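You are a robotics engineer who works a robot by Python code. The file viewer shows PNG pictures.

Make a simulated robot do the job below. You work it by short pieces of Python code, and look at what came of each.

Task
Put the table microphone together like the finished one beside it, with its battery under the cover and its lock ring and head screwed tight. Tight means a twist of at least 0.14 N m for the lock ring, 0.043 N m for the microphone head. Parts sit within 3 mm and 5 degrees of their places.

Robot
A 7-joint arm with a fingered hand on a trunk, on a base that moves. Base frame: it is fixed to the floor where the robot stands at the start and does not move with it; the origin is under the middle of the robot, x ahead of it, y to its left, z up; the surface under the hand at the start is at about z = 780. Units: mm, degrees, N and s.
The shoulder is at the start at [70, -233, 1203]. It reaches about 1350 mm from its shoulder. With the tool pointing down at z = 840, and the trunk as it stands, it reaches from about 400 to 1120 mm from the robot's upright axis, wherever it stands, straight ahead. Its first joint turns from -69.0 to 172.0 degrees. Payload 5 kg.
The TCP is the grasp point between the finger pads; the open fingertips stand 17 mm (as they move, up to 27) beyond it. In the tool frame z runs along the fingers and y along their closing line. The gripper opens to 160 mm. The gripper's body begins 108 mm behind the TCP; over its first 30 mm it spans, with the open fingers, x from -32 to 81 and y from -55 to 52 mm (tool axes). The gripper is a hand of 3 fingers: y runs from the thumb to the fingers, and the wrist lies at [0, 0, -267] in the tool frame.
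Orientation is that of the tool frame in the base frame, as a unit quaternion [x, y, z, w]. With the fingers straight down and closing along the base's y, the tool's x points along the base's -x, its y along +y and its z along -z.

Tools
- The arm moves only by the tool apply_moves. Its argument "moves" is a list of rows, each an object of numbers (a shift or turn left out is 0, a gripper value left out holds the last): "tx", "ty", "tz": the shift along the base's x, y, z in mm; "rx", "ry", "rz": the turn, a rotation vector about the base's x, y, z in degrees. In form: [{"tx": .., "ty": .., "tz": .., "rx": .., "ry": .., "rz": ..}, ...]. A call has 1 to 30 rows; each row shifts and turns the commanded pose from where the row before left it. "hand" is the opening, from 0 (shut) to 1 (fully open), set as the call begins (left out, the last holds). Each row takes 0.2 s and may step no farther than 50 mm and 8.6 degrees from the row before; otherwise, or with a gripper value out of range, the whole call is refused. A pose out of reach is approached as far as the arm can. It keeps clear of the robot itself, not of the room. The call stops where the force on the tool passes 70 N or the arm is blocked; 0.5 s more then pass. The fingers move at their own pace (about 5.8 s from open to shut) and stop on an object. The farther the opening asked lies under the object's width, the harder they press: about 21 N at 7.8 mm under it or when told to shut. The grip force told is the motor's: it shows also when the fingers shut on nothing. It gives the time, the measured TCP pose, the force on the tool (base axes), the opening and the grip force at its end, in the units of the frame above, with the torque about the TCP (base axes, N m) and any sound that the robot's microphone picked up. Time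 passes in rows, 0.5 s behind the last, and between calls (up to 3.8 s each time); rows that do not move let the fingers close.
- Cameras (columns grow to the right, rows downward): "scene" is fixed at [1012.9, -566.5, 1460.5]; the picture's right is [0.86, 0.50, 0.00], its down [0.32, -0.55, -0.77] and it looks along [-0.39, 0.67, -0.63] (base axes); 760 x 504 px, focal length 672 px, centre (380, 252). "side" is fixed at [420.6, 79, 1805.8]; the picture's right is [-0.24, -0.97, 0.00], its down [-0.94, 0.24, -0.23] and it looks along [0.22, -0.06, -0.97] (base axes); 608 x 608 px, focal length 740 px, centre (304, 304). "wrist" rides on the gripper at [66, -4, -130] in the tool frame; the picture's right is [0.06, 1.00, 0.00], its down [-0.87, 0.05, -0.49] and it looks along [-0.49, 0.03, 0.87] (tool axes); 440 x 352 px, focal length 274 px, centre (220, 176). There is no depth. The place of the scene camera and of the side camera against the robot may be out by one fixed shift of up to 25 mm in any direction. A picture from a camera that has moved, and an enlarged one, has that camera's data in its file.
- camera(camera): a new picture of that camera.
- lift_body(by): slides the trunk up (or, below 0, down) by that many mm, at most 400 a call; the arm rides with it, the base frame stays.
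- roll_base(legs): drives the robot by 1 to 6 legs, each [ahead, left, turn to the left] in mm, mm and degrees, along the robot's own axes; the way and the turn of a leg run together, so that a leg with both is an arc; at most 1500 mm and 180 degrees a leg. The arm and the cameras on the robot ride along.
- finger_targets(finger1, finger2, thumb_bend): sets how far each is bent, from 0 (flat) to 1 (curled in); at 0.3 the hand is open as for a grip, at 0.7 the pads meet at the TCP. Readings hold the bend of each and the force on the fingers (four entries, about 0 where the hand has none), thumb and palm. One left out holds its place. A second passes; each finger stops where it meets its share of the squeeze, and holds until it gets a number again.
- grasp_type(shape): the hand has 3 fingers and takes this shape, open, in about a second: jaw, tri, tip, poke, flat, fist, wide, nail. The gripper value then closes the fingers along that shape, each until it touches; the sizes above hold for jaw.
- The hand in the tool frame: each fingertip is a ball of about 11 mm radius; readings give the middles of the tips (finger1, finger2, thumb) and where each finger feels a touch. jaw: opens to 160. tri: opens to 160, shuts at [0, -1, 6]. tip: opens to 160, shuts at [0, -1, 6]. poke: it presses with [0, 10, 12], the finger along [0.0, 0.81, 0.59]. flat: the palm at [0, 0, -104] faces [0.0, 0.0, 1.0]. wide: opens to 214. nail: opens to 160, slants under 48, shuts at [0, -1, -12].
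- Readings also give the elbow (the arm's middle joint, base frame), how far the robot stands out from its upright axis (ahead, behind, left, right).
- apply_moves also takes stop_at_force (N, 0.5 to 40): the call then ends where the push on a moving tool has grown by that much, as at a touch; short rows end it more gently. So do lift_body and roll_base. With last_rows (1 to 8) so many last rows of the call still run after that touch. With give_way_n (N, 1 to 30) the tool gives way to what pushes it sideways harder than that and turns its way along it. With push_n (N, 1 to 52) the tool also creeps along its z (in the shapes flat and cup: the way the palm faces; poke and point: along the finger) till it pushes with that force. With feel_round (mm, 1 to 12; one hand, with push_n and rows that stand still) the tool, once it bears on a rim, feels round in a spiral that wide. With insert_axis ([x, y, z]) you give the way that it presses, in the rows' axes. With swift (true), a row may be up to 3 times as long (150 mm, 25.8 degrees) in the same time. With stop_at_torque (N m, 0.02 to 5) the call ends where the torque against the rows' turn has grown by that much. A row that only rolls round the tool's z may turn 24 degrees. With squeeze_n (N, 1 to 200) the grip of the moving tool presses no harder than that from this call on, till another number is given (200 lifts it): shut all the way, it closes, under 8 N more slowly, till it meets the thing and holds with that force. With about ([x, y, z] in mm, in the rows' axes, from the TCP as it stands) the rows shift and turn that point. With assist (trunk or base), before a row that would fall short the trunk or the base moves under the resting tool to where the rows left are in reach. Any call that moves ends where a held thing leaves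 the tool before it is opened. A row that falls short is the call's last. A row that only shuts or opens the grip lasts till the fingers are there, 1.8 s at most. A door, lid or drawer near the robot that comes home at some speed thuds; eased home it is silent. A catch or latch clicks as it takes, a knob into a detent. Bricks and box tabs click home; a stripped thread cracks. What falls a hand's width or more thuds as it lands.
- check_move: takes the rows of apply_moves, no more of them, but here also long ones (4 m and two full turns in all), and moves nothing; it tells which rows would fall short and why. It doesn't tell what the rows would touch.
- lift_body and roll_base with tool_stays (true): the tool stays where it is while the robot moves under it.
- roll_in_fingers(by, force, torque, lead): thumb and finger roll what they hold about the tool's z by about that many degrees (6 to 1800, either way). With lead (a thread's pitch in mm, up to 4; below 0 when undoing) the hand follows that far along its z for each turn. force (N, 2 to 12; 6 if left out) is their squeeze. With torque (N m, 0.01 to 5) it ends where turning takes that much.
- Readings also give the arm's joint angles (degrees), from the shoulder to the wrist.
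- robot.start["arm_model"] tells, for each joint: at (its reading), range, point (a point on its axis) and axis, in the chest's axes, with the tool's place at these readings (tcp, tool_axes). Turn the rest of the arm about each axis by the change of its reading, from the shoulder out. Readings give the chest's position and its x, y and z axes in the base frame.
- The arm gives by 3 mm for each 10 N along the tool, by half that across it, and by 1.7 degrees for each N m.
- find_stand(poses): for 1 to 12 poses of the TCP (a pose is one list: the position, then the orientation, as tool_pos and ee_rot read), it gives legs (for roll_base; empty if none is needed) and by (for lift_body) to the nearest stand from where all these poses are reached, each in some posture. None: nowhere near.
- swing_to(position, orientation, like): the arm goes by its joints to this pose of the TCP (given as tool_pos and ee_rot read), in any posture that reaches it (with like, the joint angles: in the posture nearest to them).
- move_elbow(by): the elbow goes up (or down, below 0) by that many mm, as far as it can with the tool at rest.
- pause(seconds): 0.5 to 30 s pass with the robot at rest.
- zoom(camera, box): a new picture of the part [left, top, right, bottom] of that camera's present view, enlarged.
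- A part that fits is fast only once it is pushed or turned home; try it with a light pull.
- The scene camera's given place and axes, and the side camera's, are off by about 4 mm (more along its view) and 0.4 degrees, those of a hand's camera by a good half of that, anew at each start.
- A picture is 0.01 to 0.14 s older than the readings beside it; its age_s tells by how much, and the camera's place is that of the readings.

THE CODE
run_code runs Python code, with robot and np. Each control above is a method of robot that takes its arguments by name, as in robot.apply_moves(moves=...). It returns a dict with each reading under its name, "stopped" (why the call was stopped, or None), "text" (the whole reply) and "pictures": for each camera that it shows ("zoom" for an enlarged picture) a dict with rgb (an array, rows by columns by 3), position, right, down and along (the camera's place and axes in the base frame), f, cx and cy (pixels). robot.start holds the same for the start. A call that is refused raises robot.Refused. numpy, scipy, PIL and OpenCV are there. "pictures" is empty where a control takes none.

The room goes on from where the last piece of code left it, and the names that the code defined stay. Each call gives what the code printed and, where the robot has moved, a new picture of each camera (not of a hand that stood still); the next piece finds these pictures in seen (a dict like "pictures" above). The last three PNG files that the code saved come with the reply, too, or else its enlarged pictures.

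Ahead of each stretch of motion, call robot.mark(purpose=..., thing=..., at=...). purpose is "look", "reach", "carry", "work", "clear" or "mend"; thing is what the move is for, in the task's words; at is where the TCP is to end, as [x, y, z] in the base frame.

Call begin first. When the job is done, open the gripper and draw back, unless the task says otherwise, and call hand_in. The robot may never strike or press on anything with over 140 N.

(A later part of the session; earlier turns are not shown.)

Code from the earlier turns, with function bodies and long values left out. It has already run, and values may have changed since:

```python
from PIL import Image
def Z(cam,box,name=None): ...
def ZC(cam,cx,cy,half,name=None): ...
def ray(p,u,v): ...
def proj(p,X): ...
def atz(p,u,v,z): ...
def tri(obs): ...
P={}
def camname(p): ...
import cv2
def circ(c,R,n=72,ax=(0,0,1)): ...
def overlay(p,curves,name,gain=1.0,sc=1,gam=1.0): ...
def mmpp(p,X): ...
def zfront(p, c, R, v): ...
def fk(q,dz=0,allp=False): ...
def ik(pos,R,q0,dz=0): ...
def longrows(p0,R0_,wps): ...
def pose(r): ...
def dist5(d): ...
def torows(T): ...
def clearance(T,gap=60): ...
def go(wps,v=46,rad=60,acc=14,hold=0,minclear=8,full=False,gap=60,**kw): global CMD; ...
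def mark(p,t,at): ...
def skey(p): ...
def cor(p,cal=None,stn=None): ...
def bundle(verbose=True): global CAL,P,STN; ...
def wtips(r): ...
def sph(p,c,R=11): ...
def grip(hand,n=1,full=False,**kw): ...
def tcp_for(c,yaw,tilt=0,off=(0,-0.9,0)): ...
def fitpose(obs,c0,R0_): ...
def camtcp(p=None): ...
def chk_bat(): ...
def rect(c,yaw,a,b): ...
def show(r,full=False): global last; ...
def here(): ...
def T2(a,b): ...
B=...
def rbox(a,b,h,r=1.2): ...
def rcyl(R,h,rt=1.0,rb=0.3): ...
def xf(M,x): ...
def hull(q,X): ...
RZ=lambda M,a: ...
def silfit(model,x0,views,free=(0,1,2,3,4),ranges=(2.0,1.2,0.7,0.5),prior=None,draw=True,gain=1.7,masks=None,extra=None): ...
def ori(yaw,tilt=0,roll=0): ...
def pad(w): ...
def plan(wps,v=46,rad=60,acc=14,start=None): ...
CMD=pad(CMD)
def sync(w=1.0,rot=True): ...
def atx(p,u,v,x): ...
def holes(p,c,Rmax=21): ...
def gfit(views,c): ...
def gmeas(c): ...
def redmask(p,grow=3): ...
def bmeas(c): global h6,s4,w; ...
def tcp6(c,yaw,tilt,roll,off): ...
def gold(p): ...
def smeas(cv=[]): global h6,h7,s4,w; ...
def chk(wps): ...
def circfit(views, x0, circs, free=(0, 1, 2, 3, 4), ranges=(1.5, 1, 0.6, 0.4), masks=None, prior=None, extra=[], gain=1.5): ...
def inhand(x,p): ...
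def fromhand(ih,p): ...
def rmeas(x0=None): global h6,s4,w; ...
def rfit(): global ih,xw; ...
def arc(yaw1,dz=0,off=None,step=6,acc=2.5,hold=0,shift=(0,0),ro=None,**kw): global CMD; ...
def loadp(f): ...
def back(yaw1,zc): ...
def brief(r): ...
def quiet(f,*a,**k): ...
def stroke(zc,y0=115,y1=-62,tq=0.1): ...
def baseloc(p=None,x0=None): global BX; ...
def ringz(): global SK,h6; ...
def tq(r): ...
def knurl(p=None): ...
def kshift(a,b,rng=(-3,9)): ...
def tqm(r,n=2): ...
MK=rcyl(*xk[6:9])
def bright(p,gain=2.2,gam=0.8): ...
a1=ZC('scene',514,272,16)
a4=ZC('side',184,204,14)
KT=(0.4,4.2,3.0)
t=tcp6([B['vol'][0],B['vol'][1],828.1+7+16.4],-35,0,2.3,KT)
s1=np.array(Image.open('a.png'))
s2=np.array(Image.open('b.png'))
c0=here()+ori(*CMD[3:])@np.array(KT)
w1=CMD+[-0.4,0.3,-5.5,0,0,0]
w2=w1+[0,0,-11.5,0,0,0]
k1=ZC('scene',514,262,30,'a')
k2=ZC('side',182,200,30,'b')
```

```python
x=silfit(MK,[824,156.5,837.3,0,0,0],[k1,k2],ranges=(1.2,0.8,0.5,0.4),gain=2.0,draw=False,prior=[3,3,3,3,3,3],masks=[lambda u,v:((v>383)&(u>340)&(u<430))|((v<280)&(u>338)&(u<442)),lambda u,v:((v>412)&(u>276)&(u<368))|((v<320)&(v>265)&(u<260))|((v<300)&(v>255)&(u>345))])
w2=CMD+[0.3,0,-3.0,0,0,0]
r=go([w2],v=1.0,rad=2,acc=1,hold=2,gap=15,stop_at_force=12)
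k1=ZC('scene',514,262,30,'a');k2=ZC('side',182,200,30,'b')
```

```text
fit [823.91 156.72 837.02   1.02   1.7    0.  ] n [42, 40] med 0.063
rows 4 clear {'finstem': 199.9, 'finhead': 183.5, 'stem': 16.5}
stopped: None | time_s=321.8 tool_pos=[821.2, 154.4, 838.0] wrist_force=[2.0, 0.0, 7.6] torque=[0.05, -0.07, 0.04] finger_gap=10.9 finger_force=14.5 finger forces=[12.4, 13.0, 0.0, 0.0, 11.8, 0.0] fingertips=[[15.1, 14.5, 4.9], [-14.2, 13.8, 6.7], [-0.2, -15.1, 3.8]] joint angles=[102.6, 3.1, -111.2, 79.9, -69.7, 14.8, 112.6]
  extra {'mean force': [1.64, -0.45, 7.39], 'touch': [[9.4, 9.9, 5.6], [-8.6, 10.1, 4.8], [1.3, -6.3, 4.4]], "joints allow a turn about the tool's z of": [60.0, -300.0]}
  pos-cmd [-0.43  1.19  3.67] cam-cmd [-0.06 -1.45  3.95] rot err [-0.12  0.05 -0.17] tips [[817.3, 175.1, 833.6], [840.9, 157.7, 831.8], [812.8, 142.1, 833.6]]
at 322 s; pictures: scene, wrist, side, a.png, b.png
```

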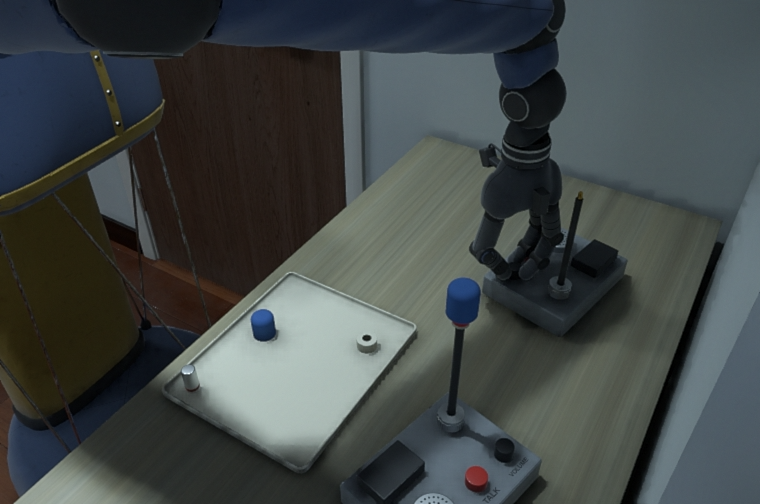

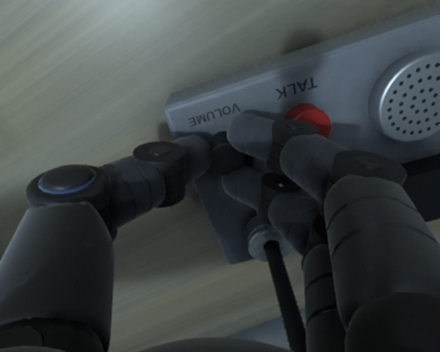

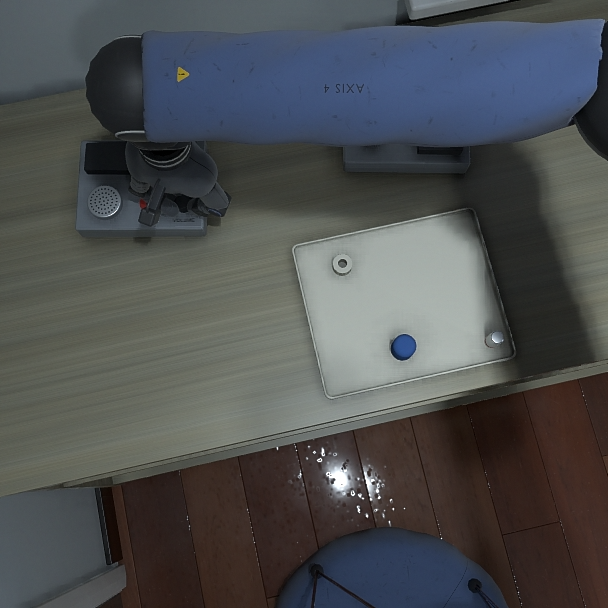

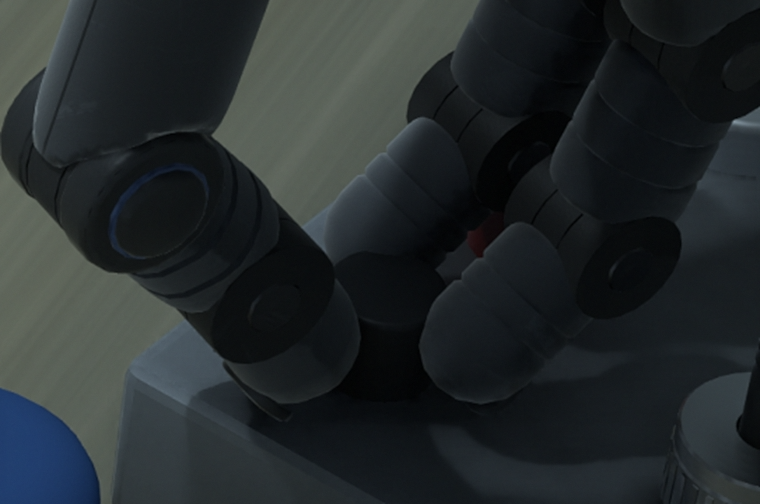

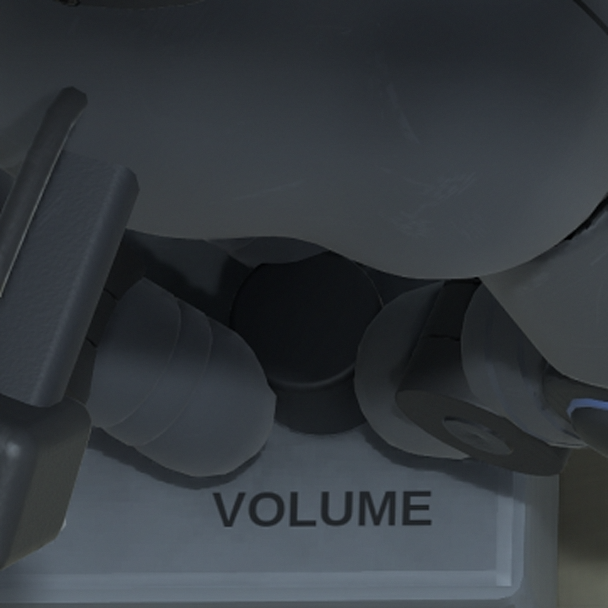

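```python
w2=CMD+[0.2,0,-3.0,0,0,0]
r=go([w2],v=1.0,rad=2,acc=1,hold=2,gap=15,stop_at_force=10)
k1=ZC('scene',514,262,30,'a');k2=ZC('side',182,200,30,'b')
KM=[lambda u,v:((v>383)&(u>340)&(u<430))|((v<280)&(u>338)&(u<442)),lambda u,v:((v>412)&(u>276)&(u<368))|((v<320)&(v>265)&(u<260))|((v<300)&(v>255)&(u>345))]
x=silfit(MK,[824,156.5,836.8,0,0,0],[k1,k2],ranges=(1.2,0.8,0.5,0.4),gain=2.0,draw=False,prior=[3,3,3,3,3,3],masks=KM)
```

```text
rows 4 clear {'finstem': 199.3, 'finhead': 183.4, 'stem': 16.3}
stopped: None | time_s=323.2 tool_pos=[822.1, 152.6, 837.3] wrist_force=[0.0, -2.8, 11.7] torque=[-0.01, -0.07, -0.03] finger_gap=11.7 finger_force=14.3 finger forces=[11.7, 12.7, 0.1, 0.1, 14.2, 0.0] fingertips=[[15.0, 13.5, 3.6], [-15.2, 13.0, 5.0], [-0.2, -15.1, 3.8]] joint angles=[102.8, 2.9, -111.7, 79.6, -69.3, 15.1, 112.7]
  extra {'mean force': [-0.01, -2.78, 12.25], 'touch': [[9.1, 9.2, 4.9], [-8.6, 9.1, 5.3], [0.7, -7.3, 4.4]], "joints allow a turn about the tool's z of": [60.0, -300.0], 'heard': 'snap'}
  pos-cmd [ 0.27 -0.61  5.97] cam-cmd [-0.26 -0.25  5.85] rot err [-0.12  0.05 -0.17] tips [[817.7, 172.4, 834.2], [842.1, 154.6, 832.8], [813.7, 140.3, 832.9]]
fit [824.16 156.61 835.83   0.77   0.66   0.  ] n [45, 41] med 0.06
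at 323 s; pictures: scene, wrist, side, a.png, b.png
```

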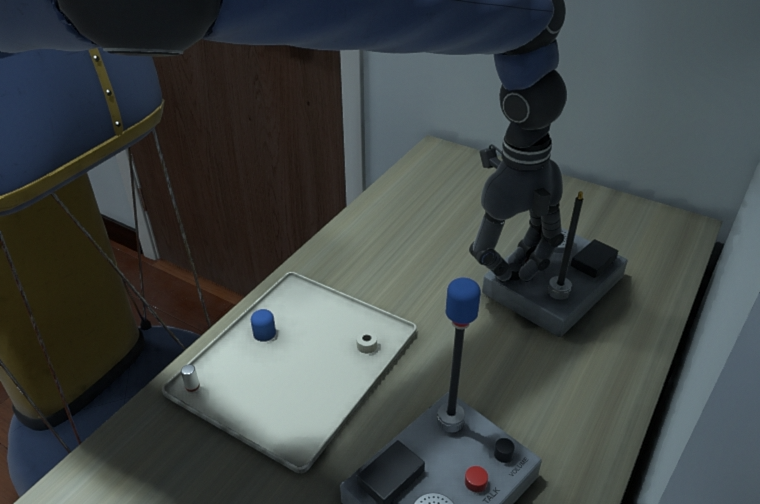

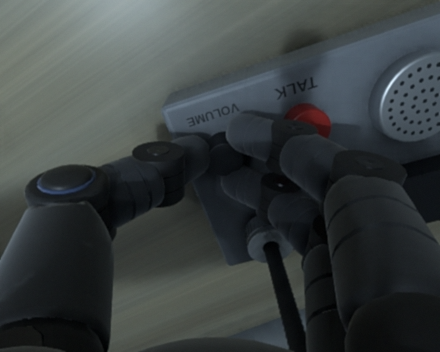

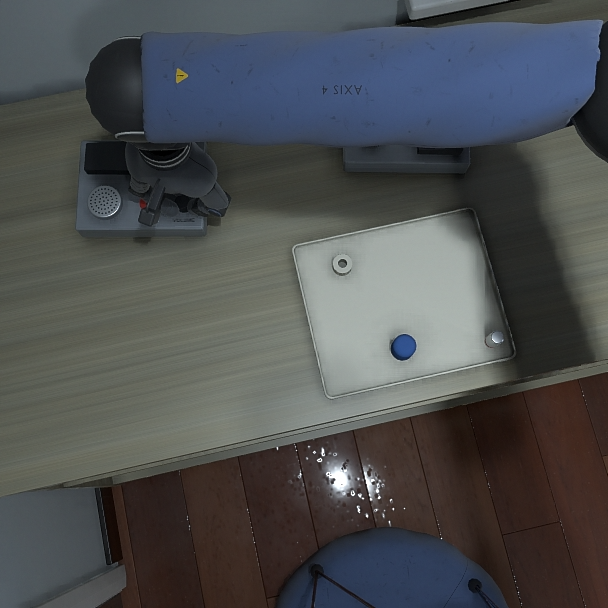

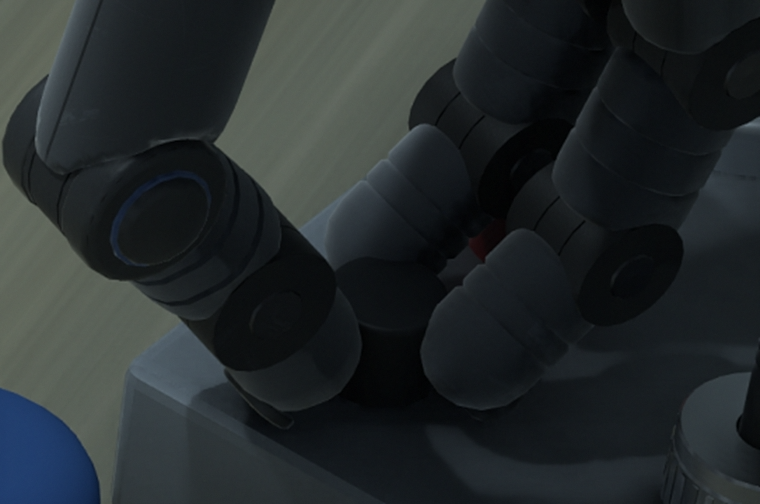

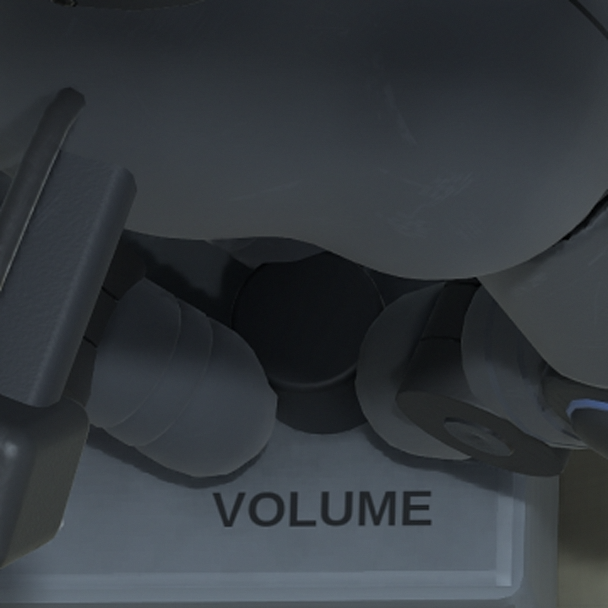

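```python
w2=CMD+[0,0,6.0,0,0,0]
r=go([w2],v=2.5,rad=2,acc=2,hold=3,gap=15)
k1=ZC('scene',514,262,30);k2=ZC('side',182,200,30)
x=silfit(MK,[824,156.5,836,0,0,0],[k1,k2],ranges=(1.2,0.8,0.5,0.4),gain=2.0,draw=False,prior=[3,3,3,3,3,3],masks=KM)
h1=ZC('scene',190,378,24,'a');h2=ZC('side',495,339,22,'b');h3=ZC('scene',462,305,36,'c')
```

```text
rows 4 clear {'finstem': 199.3, 'finhead': 183.4, 'stem': 16.3}
stopped: None | time_s=324.7 tool_pos=[822.5, 153.1, 836.8] wrist_force=[1.0, 0.4, 0.9] torque=[0.01, -0.03, 0.0] finger_gap=12.1 finger_force=14.1 finger forces=[12.2, 12.4, 0.0, 0.1, 10.0, 0.0] fingertips=[[15.0, 15.1, 5.3], [-15.4, 14.1, 5.0], [-0.2, -15.1, 3.8]] joint angles=[102.8, 3.0, -111.6, 79.9, -69.4, 15.1, 112.7]
  extra {'mean force': [1.14, 0.31, 1.43], 'touch': [[9.1, 9.8, 5.0], [-10.3, 10.1, 4.9], [1.4, -6.2, 3.6]], "joints allow a turn about the tool's z of": [60.0, -300.0]}
  pos-cmd [ 0.67 -0.11 -0.53] cam-cmd [-0.81 -0.87 -1.08] rot err [-0.09  0.16 -0.16] tips [[819.0, 174.2, 832.1], [843.3, 155.9, 832.3], [814.0, 140.8, 832.4]]
fit [824.19 156.56 835.88   0.95   0.94   0.  ] n [45, 39] med 0.05
at 325 s; pictures: scene, wrist, side, a.png, b.png, c.png
```

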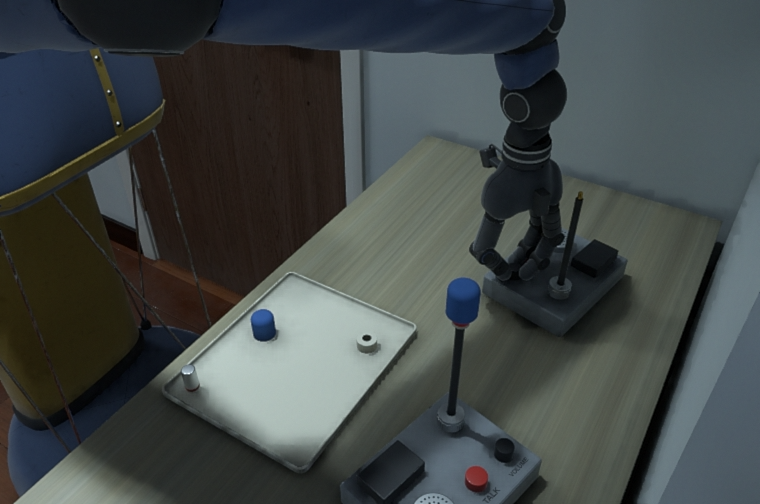

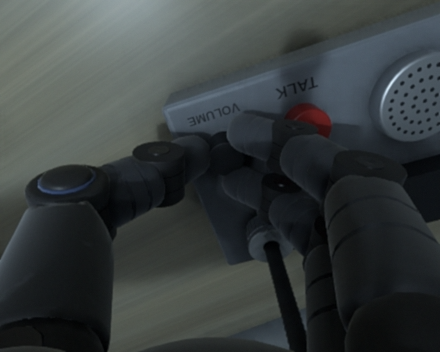

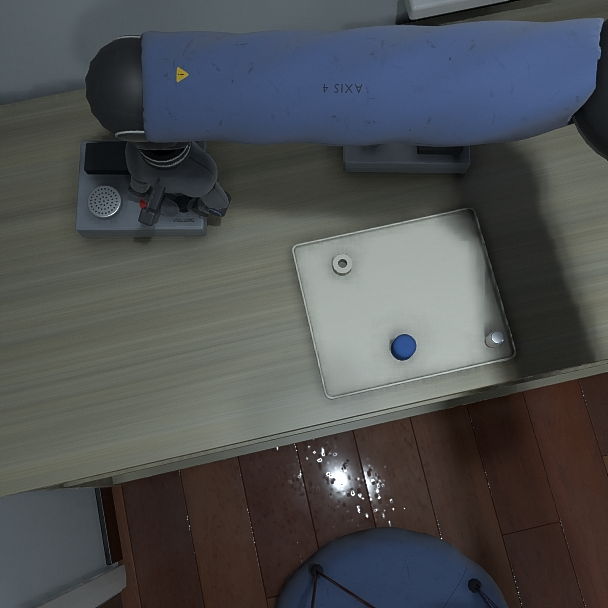

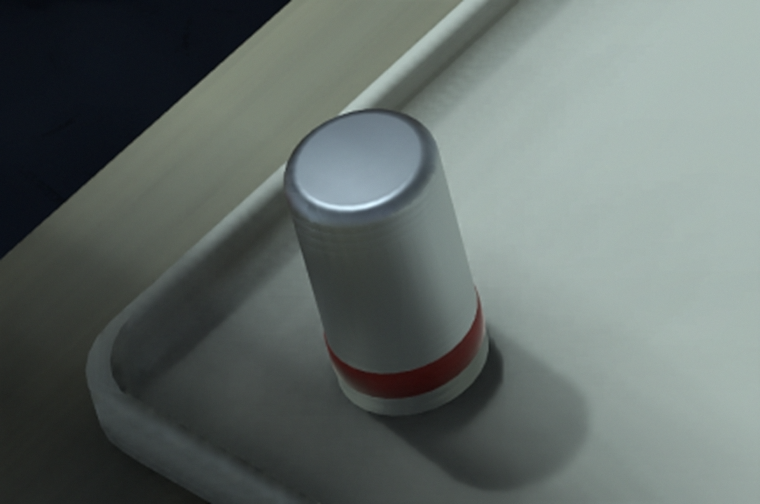

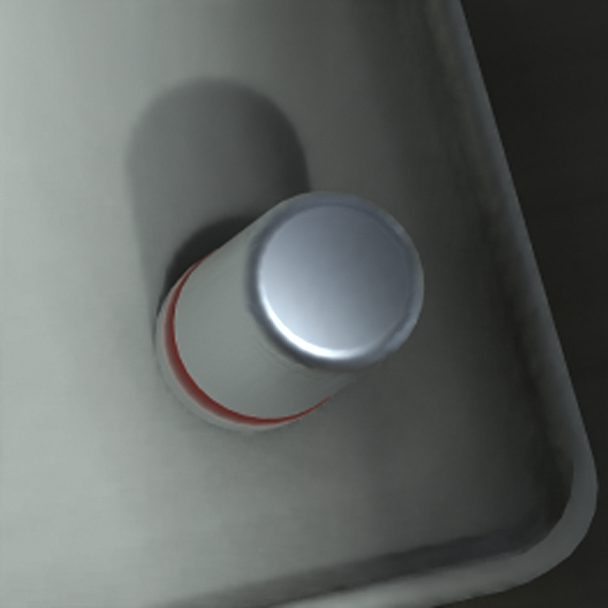

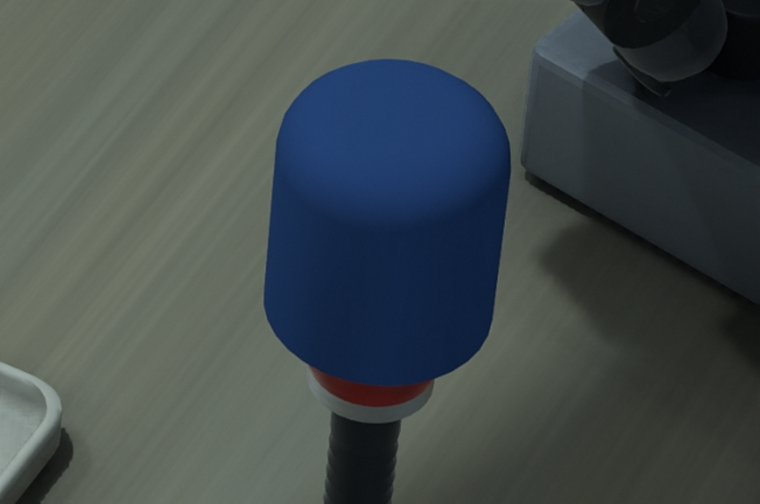

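```python
w2=CMD+[0,0,2.0,0,0,0]
r=go([w2],v=2.5,rad=2,acc=2,hold=3,gap=15)
k1=ZC('scene',514,262,30);k2=ZC('side',182,200,30)
x=silfit(MK,[824,156.5,836,0,0,0],[k1,k2],ranges=(1.2,0.8,0.5,0.4),gain=2.0,draw=False,prior=[3,3,3,3,3,3],masks=KM)
MHf=lambda x: rcyl(x[6],x[7],x[8],0.3)
xh=silfit(MHf,[*P['head'],0,0,0,8.8,35.5,2.0],[h1,h2],free=(0,1,2,6,7,8),ranges=(1.2,0.8,0.5,0.4),gain=1.5)
```

```text
rows 2 clear {'finstem': 200.5, 'finhead': 183.6, 'stem': 16.3}
stopped: None | time_s=325.8 tool_pos=[822.3, 152.1, 838.7] wrist_force=[0.8, 0.3, -5.2] torque=[-0.03, 0.0, 0.05] finger_gap=11.4 finger_force=14.2 finger forces=[11.6, 10.6, 0.0, 0.1, 9.2, 0.0] fingertips=[[15.0, 15.1, 5.3], [-15.4, 14.1, 5.0], [-0.2, -15.1, 3.8]] joint angles=[102.9, 3.0, -111.6, 79.9, -69.5, 15.2, 112.7]
  extra {'mean force': [0.42, 1.18, -4.53], 'touch': [[8.8, 10.3, 4.4], [-7.0, 9.7, 5.6], [0.7, -6.2, 4.6]], "joints allow a turn about the tool's z of": [60.0, -300.0]}
  pos-cmd [ 0.47 -1.11 -0.63] cam-cmd [ 0.59 -0.77 -1.88] rot err [-0.09  0.16 -0.16] tips [[818.8, 173.2, 834.0], [843.1, 154.9, 834.2], [813.8, 139.8, 834.3]]
fit [824.03 156.83 835.72  -0.08  -0.14   0.  ] n [40, 42] med 0.036
fit [ 539.69 -210.69  819.53    0.      0.      0.      8.96   35.67    1.23] n [130, 98] med 0.051
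at 326 s; pictures: scene, wrist, side, a.png, b.png
```

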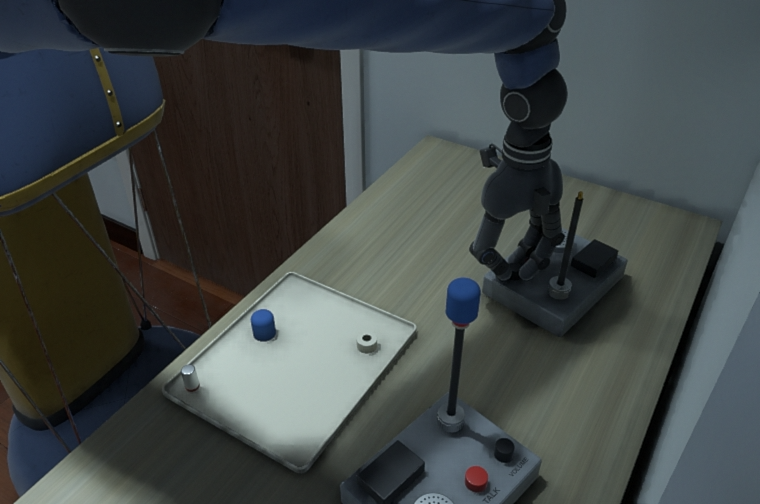

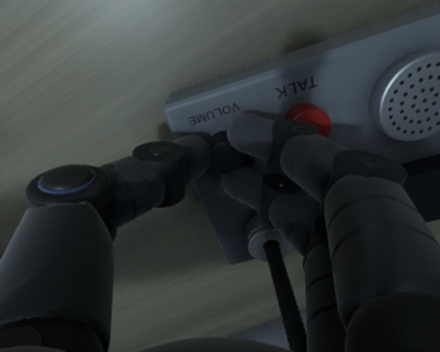

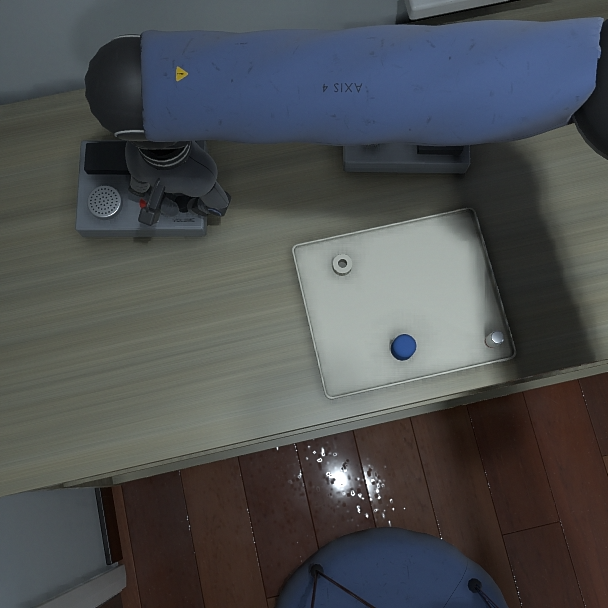

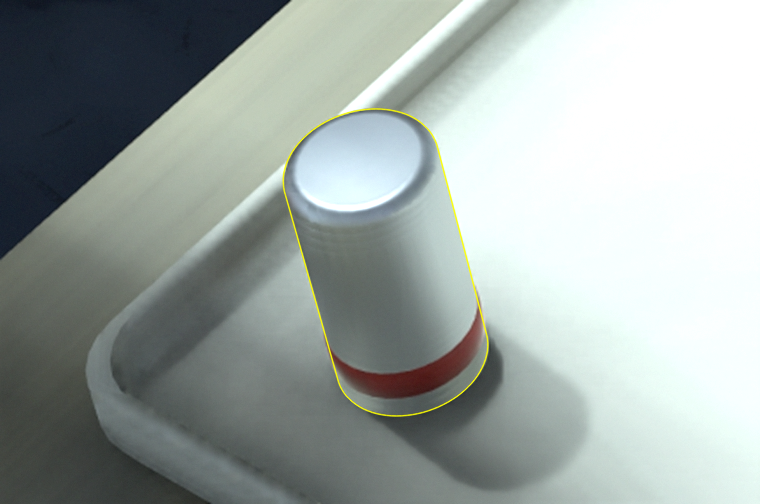

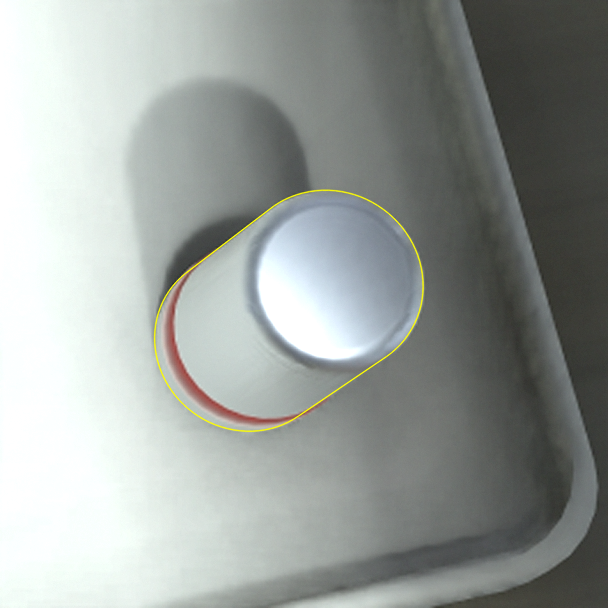

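```python
MH=rcyl(8.96,35.67,1.25,0.3)
HOFF=(0.2,4.7,5)
g=tcp6([xh[0],xh[1],xh[2]-10],-20,0,0,HOFF)
mark('clear','volume knob',CMD+[0,0,45,0,0,0])
r=quiet(grip,27/160,1)
mark('reach','microphone head',g)
w1=CMD+[-3,0,55,0,0,0];w2=g+[0,0,70,0,0,0]
chk([w1,w2,g])
r=go([w1,w2,g+[0,0,12,0,0,0]],v=44,rad=35,acc=9,gap=27)
k1=ZC('scene',188,370,36,'a');k2=ZC('side',495,339,30,'b');k3=ZC('wrist',222,150,60,'c')
```

```text
None None F [0.5, -0.1, -0.1] T [-0.01, -0.05, -0.01] ff [0.1, 0.0, 0.1, 0.0, 0.0, 0.1] pos-cmd [ 0.17 -1.51 -0.73] tipz [np.float64(833.1), np.float64(833.1), np.float64(833.3)]
every row is in reach
fingertips at the last pose, as now bent (base frame): [[532.0, -188.0, 808.0], [561.0, -198.0, 809.0], [529.0, -239.0, 810.0]]
rows 18 clear {'finstem': 145.5, 'finhead': 133.2, 'stem': 16.3}
stopped: None | time_s=332.5 tool_pos=[538.9, -214.7, 828.1] wrist_force=[0.3, 0.1, -0.2] torque=[-0.01, 0.02, -0.02] finger_gap=27.3 finger_force=0.1 finger forces=[0.0, 0.1, 0.0, 0.0, 0.0, 0.0] fingertips=[[15.0, 24.1, 7.0], [-15.2, 24.3, 6.4], [-0.6, -24.6, 4.4]] joint angles=[112.5, 43.6, -121.3, 135.1, -68.6, 0.7, 107.8]
  extra {"joints allow a turn about the tool's z of": [60.0, -280.0]}
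  pos-cmd [0.62 0.48 1.57] cam-cmd [-0.73  0.11  1.32] rot err [-0.34  0.06 -0.62] tips [[533.3, -186.9, 820.9], [561.7, -197.3, 821.6], [530.8, -238.0, 823.8]]
at 333 s; pictures: scene, wrist, side, a.png, b.png, c.png
```

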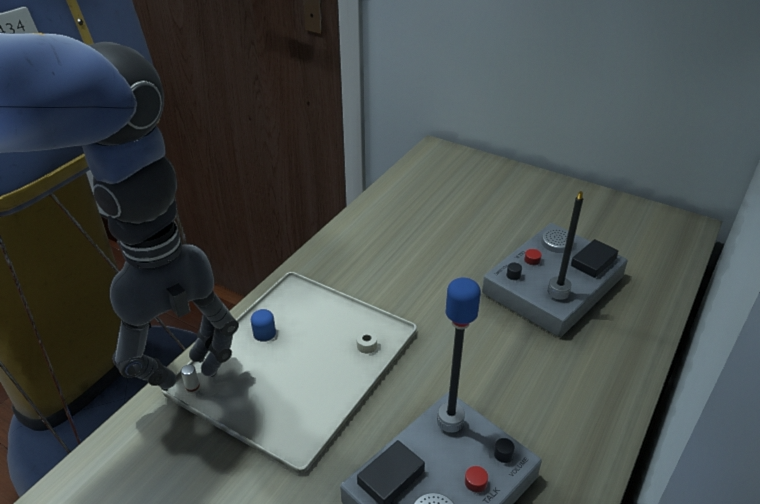

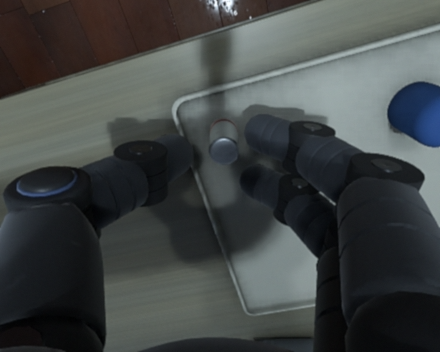

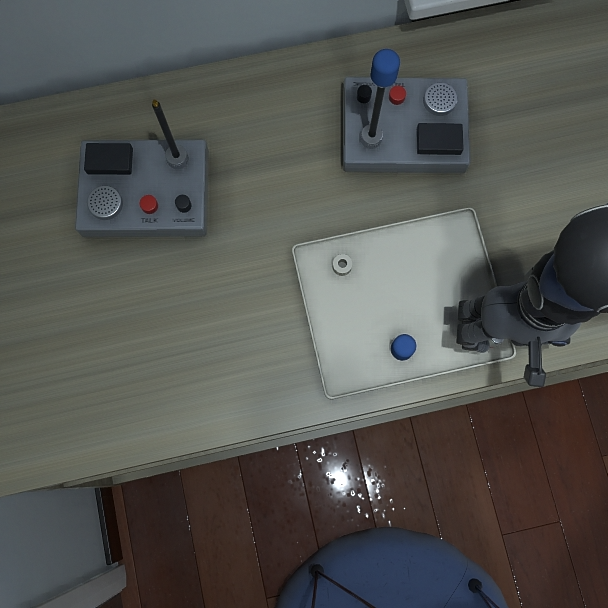

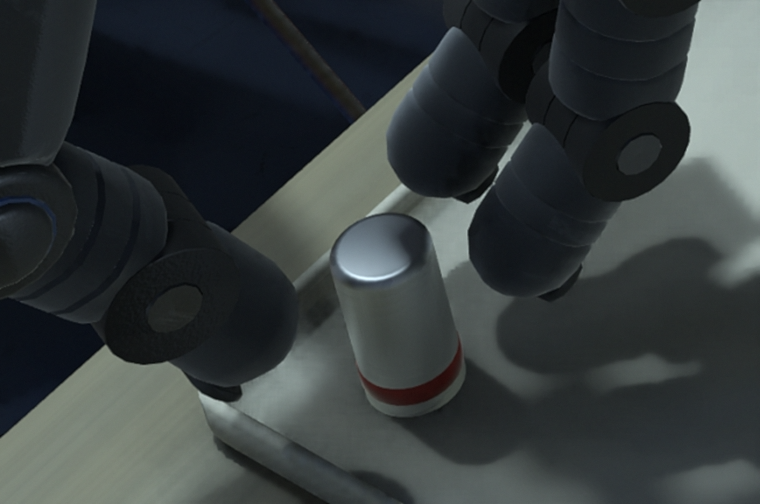

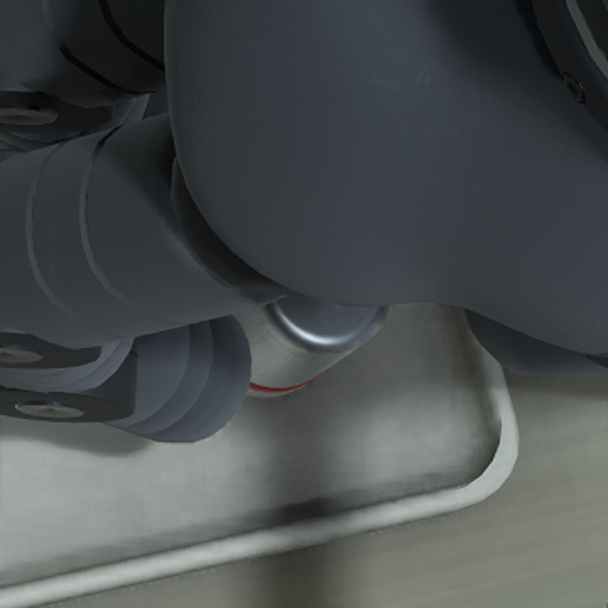

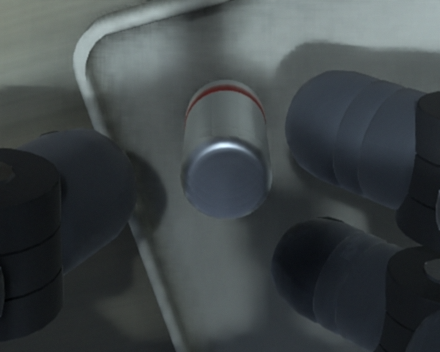

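```python
xw=silfit(MH,xh[:6],[k3],free=(0,1),ranges=(2,1.2,0.8),gain=1.5,draw=False)
print('head in tool',pose(last)[1].T@(xw[:3]-camtcp()), 'by fixed',ori(*CMD[3:]).T@(xh[:3]-here()))
st1=ZC('scene',579,200,14);st2=ZC('side',157,106,14)
f1=ZC('scene',462,305,36);f2=ZC('side',385,70,28)
fo1=ZC('scene',263,325,24);fo2=ZC('side',404,347,22)
MFf=lambda x: rcyl(x[6],x[7],x[8],0.5)
xf0=silfit(MFf,[560,-88,818,0,0,0,16.5,34,6],[fo1,fo2],free=(0,1,2,6,7,8),ranges=(4,3,2,1.2,0.8,0.5),gain=1.5)
i1=np.array(Image.open('a.png'));i2=np.array(Image.open('b.png'))
xf1=silfit(MFf,[855.5,-121.9,1026,0,0,0,*xf0[6:]],[f1,f2],free=(0,1,2),ranges=(4,3,2,1.2,0.8,0.5),gain=1.5)
i3=np.array(Image.open('a.png'));i4=np.array(Image.open('b.png'))
Image.fromarray(np.hstack([i1,cv2.resize(i2,(504,504))])).save('a.png')
Image.fromarray(np.hstack([i3,cv2.resize(i4,(504,504))])).save('b.png')
Image.fromarray(np.hstack([bright(st1,1.6),cv2.resize(bright(st2,1.6),(504,504))])).save('c.png')
baseloc();
```

```text
fit [ 540.05 -211.89  819.53    0.      0.      0.  ] n [73] med 0.133
head in tool [-1.22  3.91  8.3 ] by fixed [0.05 4.44 8.45]
fit [559.57 -88.78 819.86   0.     0.     0.    15.92  35.99   7.6 ] n [184, 155] med 0.031
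fit [ 855.57 -121.91 1032.24    0.      0.      0.     15.92   35.99    7.6 ] n [183, 179] med 0.064
base [-2.47  0.43 -1.33] rms 0.016 socket [892.21 150.37 832.82] vol [823.86 156.68 828.19]
at 333 s; pictures: a.png, b.png, c.png
```

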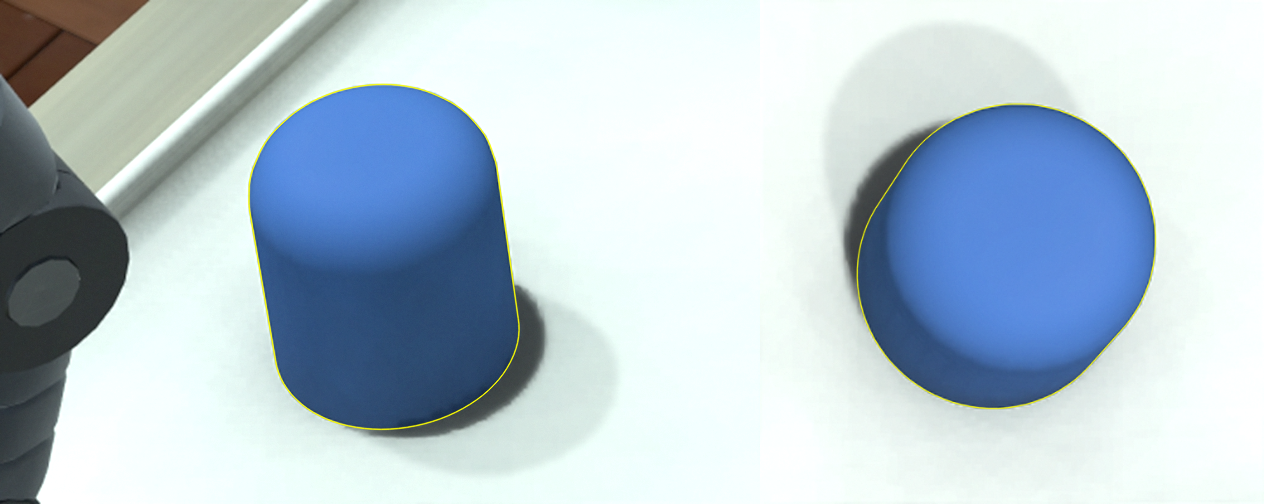

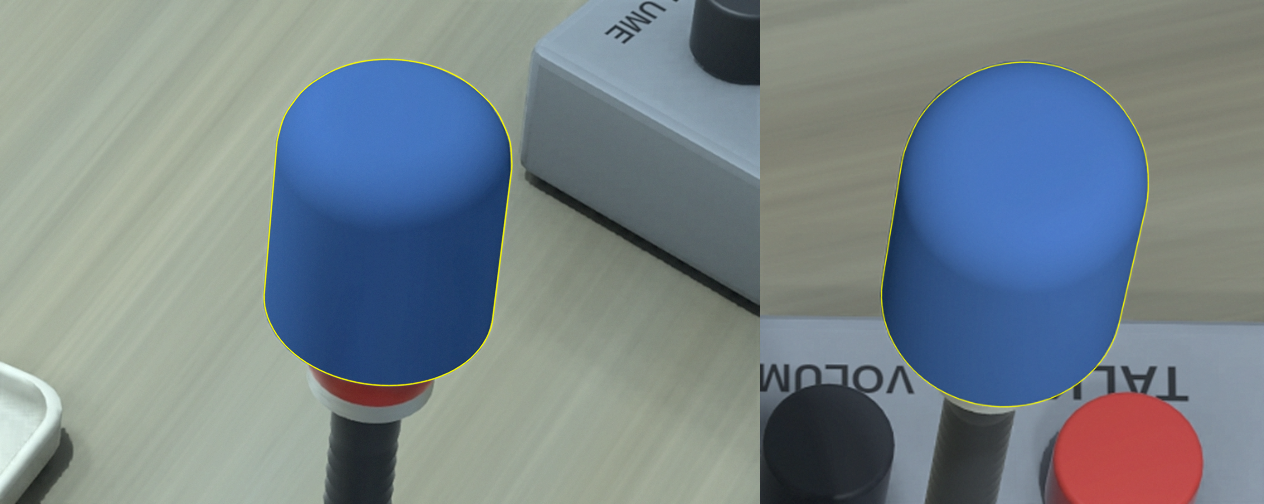

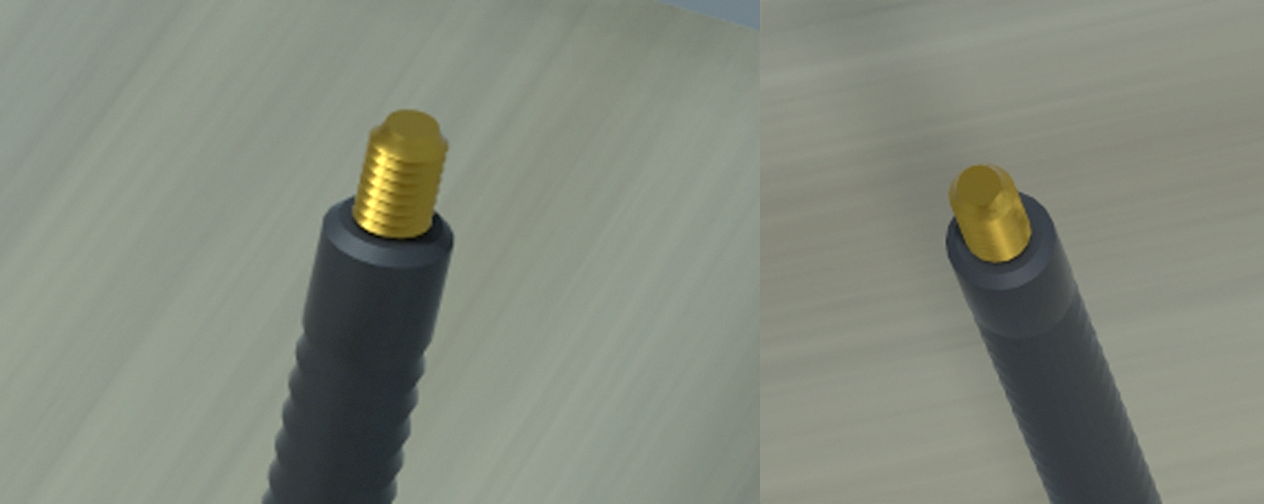

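```python
MF=rcyl(15.92,35.99,7.6,0.5)
print('tip',T2((st1,412,128),(st2,(979-760)*608/504,185*608/504)))
xst=circfit([st1,st2],[892.2,150.4,991.1,0,0,0],[(2.05,0,0),(3.0,-8.5,1)],free=(0,1,2),ranges=(0.8,0.5,0.3),gain=1.5)
i1=np.array(Image.open('a.png'));i2=np.array(Image.open('b.png'))
xfh=circfit([f1],[855.57,-121.91,984,0,0,0],[(8.96,0,1)],free=(2,),ranges=(1.5,0.8,0.5),gain=1.5,masks=[lambda u,v:v>385])
Image.fromarray(np.hstack([i1,cv2.resize(i2,(504,504))])).save('b.png')
g2=g+[0.4,-0.5,-0.5,0,0,0]
r=quiet(go,[g2],v=5,acc=2.5,hand=17/160)
k1=ZC('scene',188,370,36);k3=ZC('wrist',222,150,60)
Image.fromarray(np.hstack([bright(k1,1.5),cv2.resize(bright(k3,1.5),(630,504))])).save('c.png')
xw=silfit(MH,xh[:6],[k3],free=(0,1),ranges=(2,1.2,0.8),gain=1.5,draw=False)
print('head in tool',pose(last)[1].T@(xw[:3]-camtcp()), 'by fixed',ori(*CMD[3:]).T@(xh[:3]-here()))
```

```text
tip [892.35 150.42 990.89]
cfit [892.26 150.46 991.1    0.     0.     0.  ] [11, 10, 14, 11] 0.067
cfit [ 855.57 -121.91  985.37    0.      0.      0.  ] [20] 0.03
    None None F [0.1, 0.6, -0.2] T [0.01, 0.01, -0.01] ff [0.2, 0.0, 0.0, 0.1, 0.1, 0.0] pos-cmd [ 0.02 -0.92  1.37] tipz [np.float64(809.3), np.float64(808.1), np.float64(811.0)]
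fit [ 539.11 -209.9   819.53    0.      0.      0.  ] n [73] med 0.103
head in tool [ 1.91  3.82 -3.6 ] by fixed [ 1.06  4.61 -3.85]
at 334 s; pictures: scene, wrist, side, a.png, b.png, c.png
```

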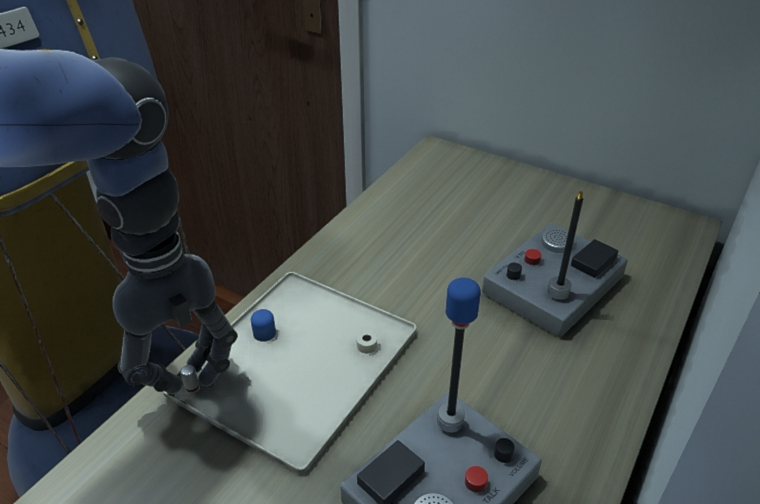

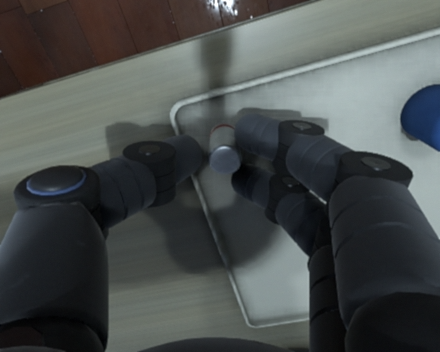

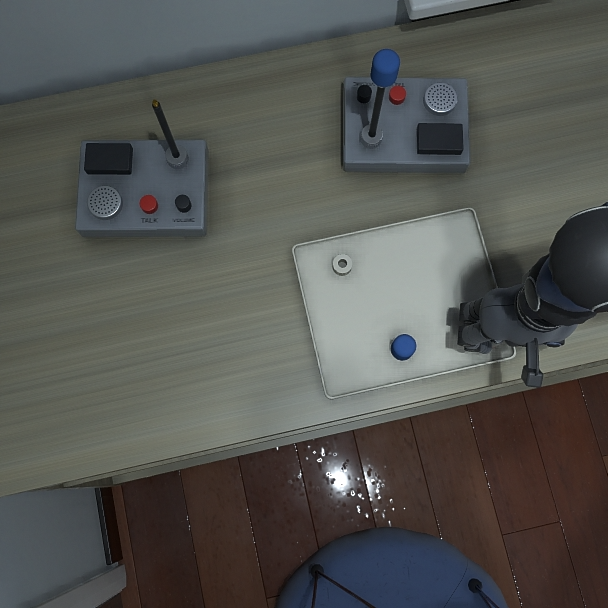

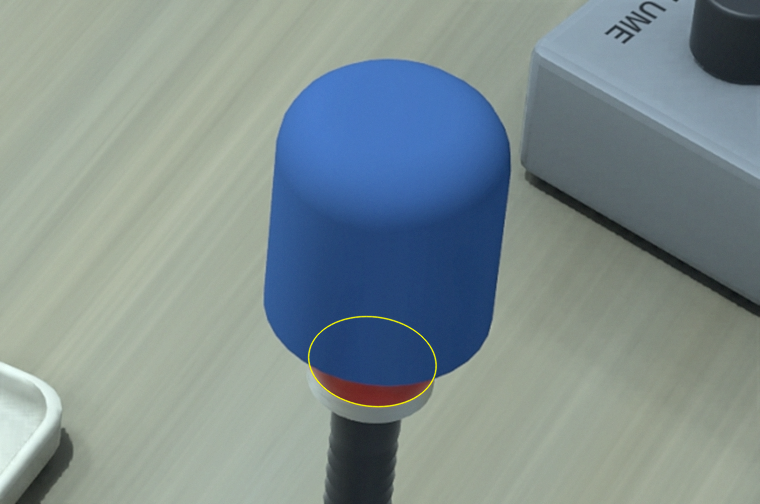

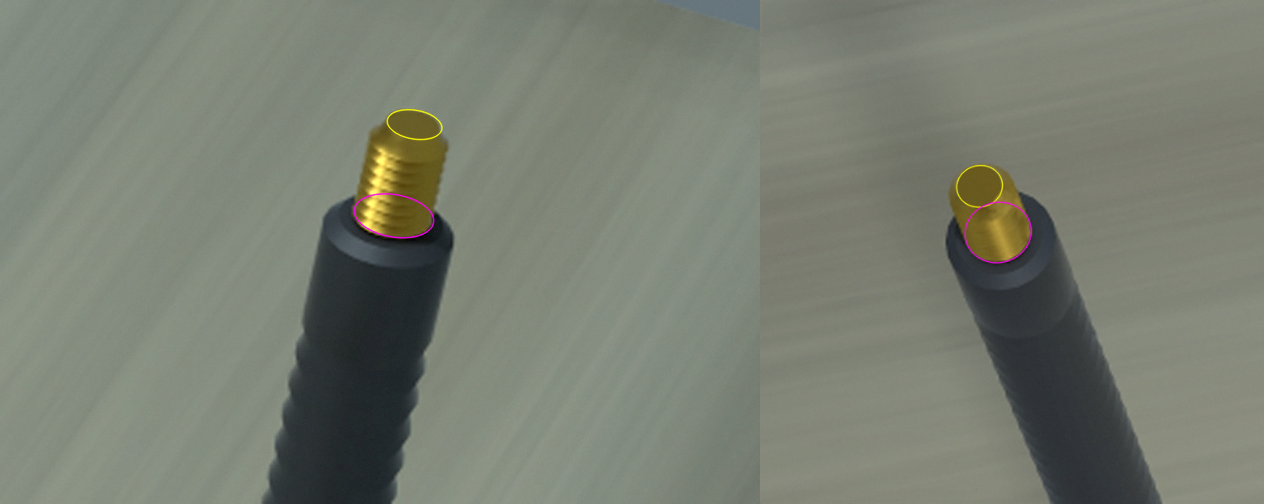

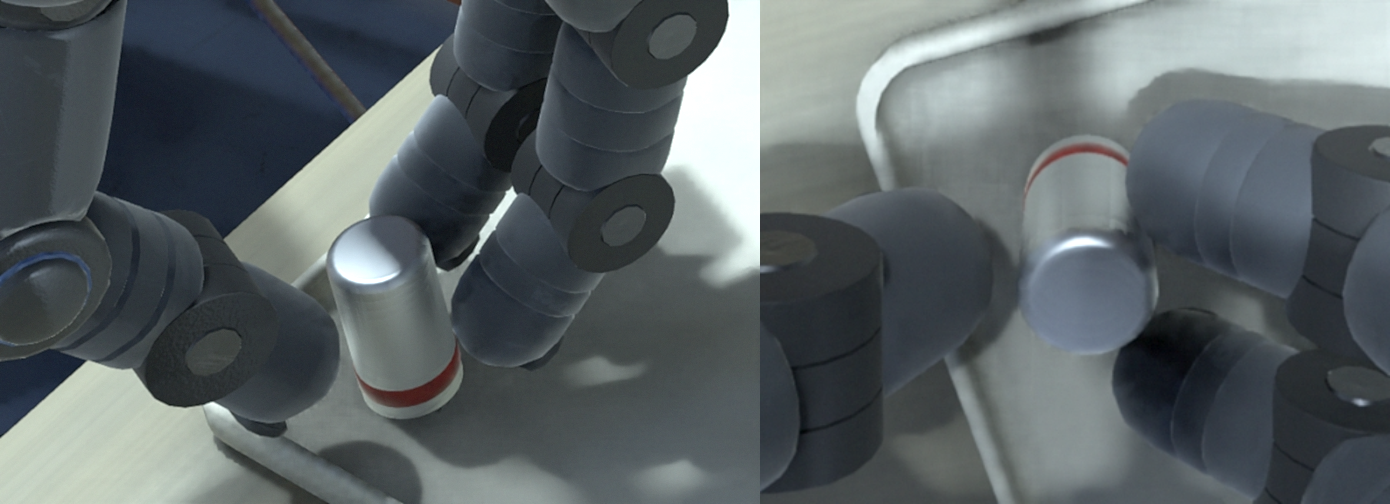

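```python
r=go([CMD+[-0.8,0.4,0,0,0,0]],v=5,acc=2.5,hold=5,hand=0,squeeze_n=6)
k1=ZC('scene',188,370,36);k3=ZC('wrist',222,150,60)
Image.fromarray(np.hstack([bright(k1,1.5),cv2.resize(bright(k3,1.5),(630,504))])).save('c.png')
```

```text
rows 1 clear {'finstem': 255.9, 'finhead': 242.8, 'stem': 434.3}
stopped: None | time_s=336.1 tool_pos=[538.8, -215.0, 815.4] wrist_force=[-1.1, 0.3, -0.5] torque=[0.04, 0.01, -0.02] finger_gap=4.9 finger_force=4.3 finger forces=[3.3, 1.2, 0.0, 0.0, 4.2, 0.1] fingertips=[[15.2, 14.7, 6.9], [-15.7, 9.7, 5.6], [-1.0, -15.5, 5.2]] joint angles=[111.1, 43.6, -121.7, 134.7, -68.2, -0.8, 107.4]
  extra {'mean force': [-0.32, -0.1, 0.85], 'touch': [[9.0, 8.8, 6.9], [-6.3, 6.1, 6.1], [0.2, -5.3, 5.2]], "joints allow a turn about the tool's z of": [60.0, -280.0]}
  pos-cmd [0.92 0.28 1.37] cam-cmd [ 0.77 -1.19  1.52] rot err [-0.34  0.06 -0.62] tips [[529.7, -195.9, 808.4], [556.9, -211.5, 809.8], [534.3, -229.9, 810.3]]
at 336 s; pictures: scene, wrist, side, c.png
```

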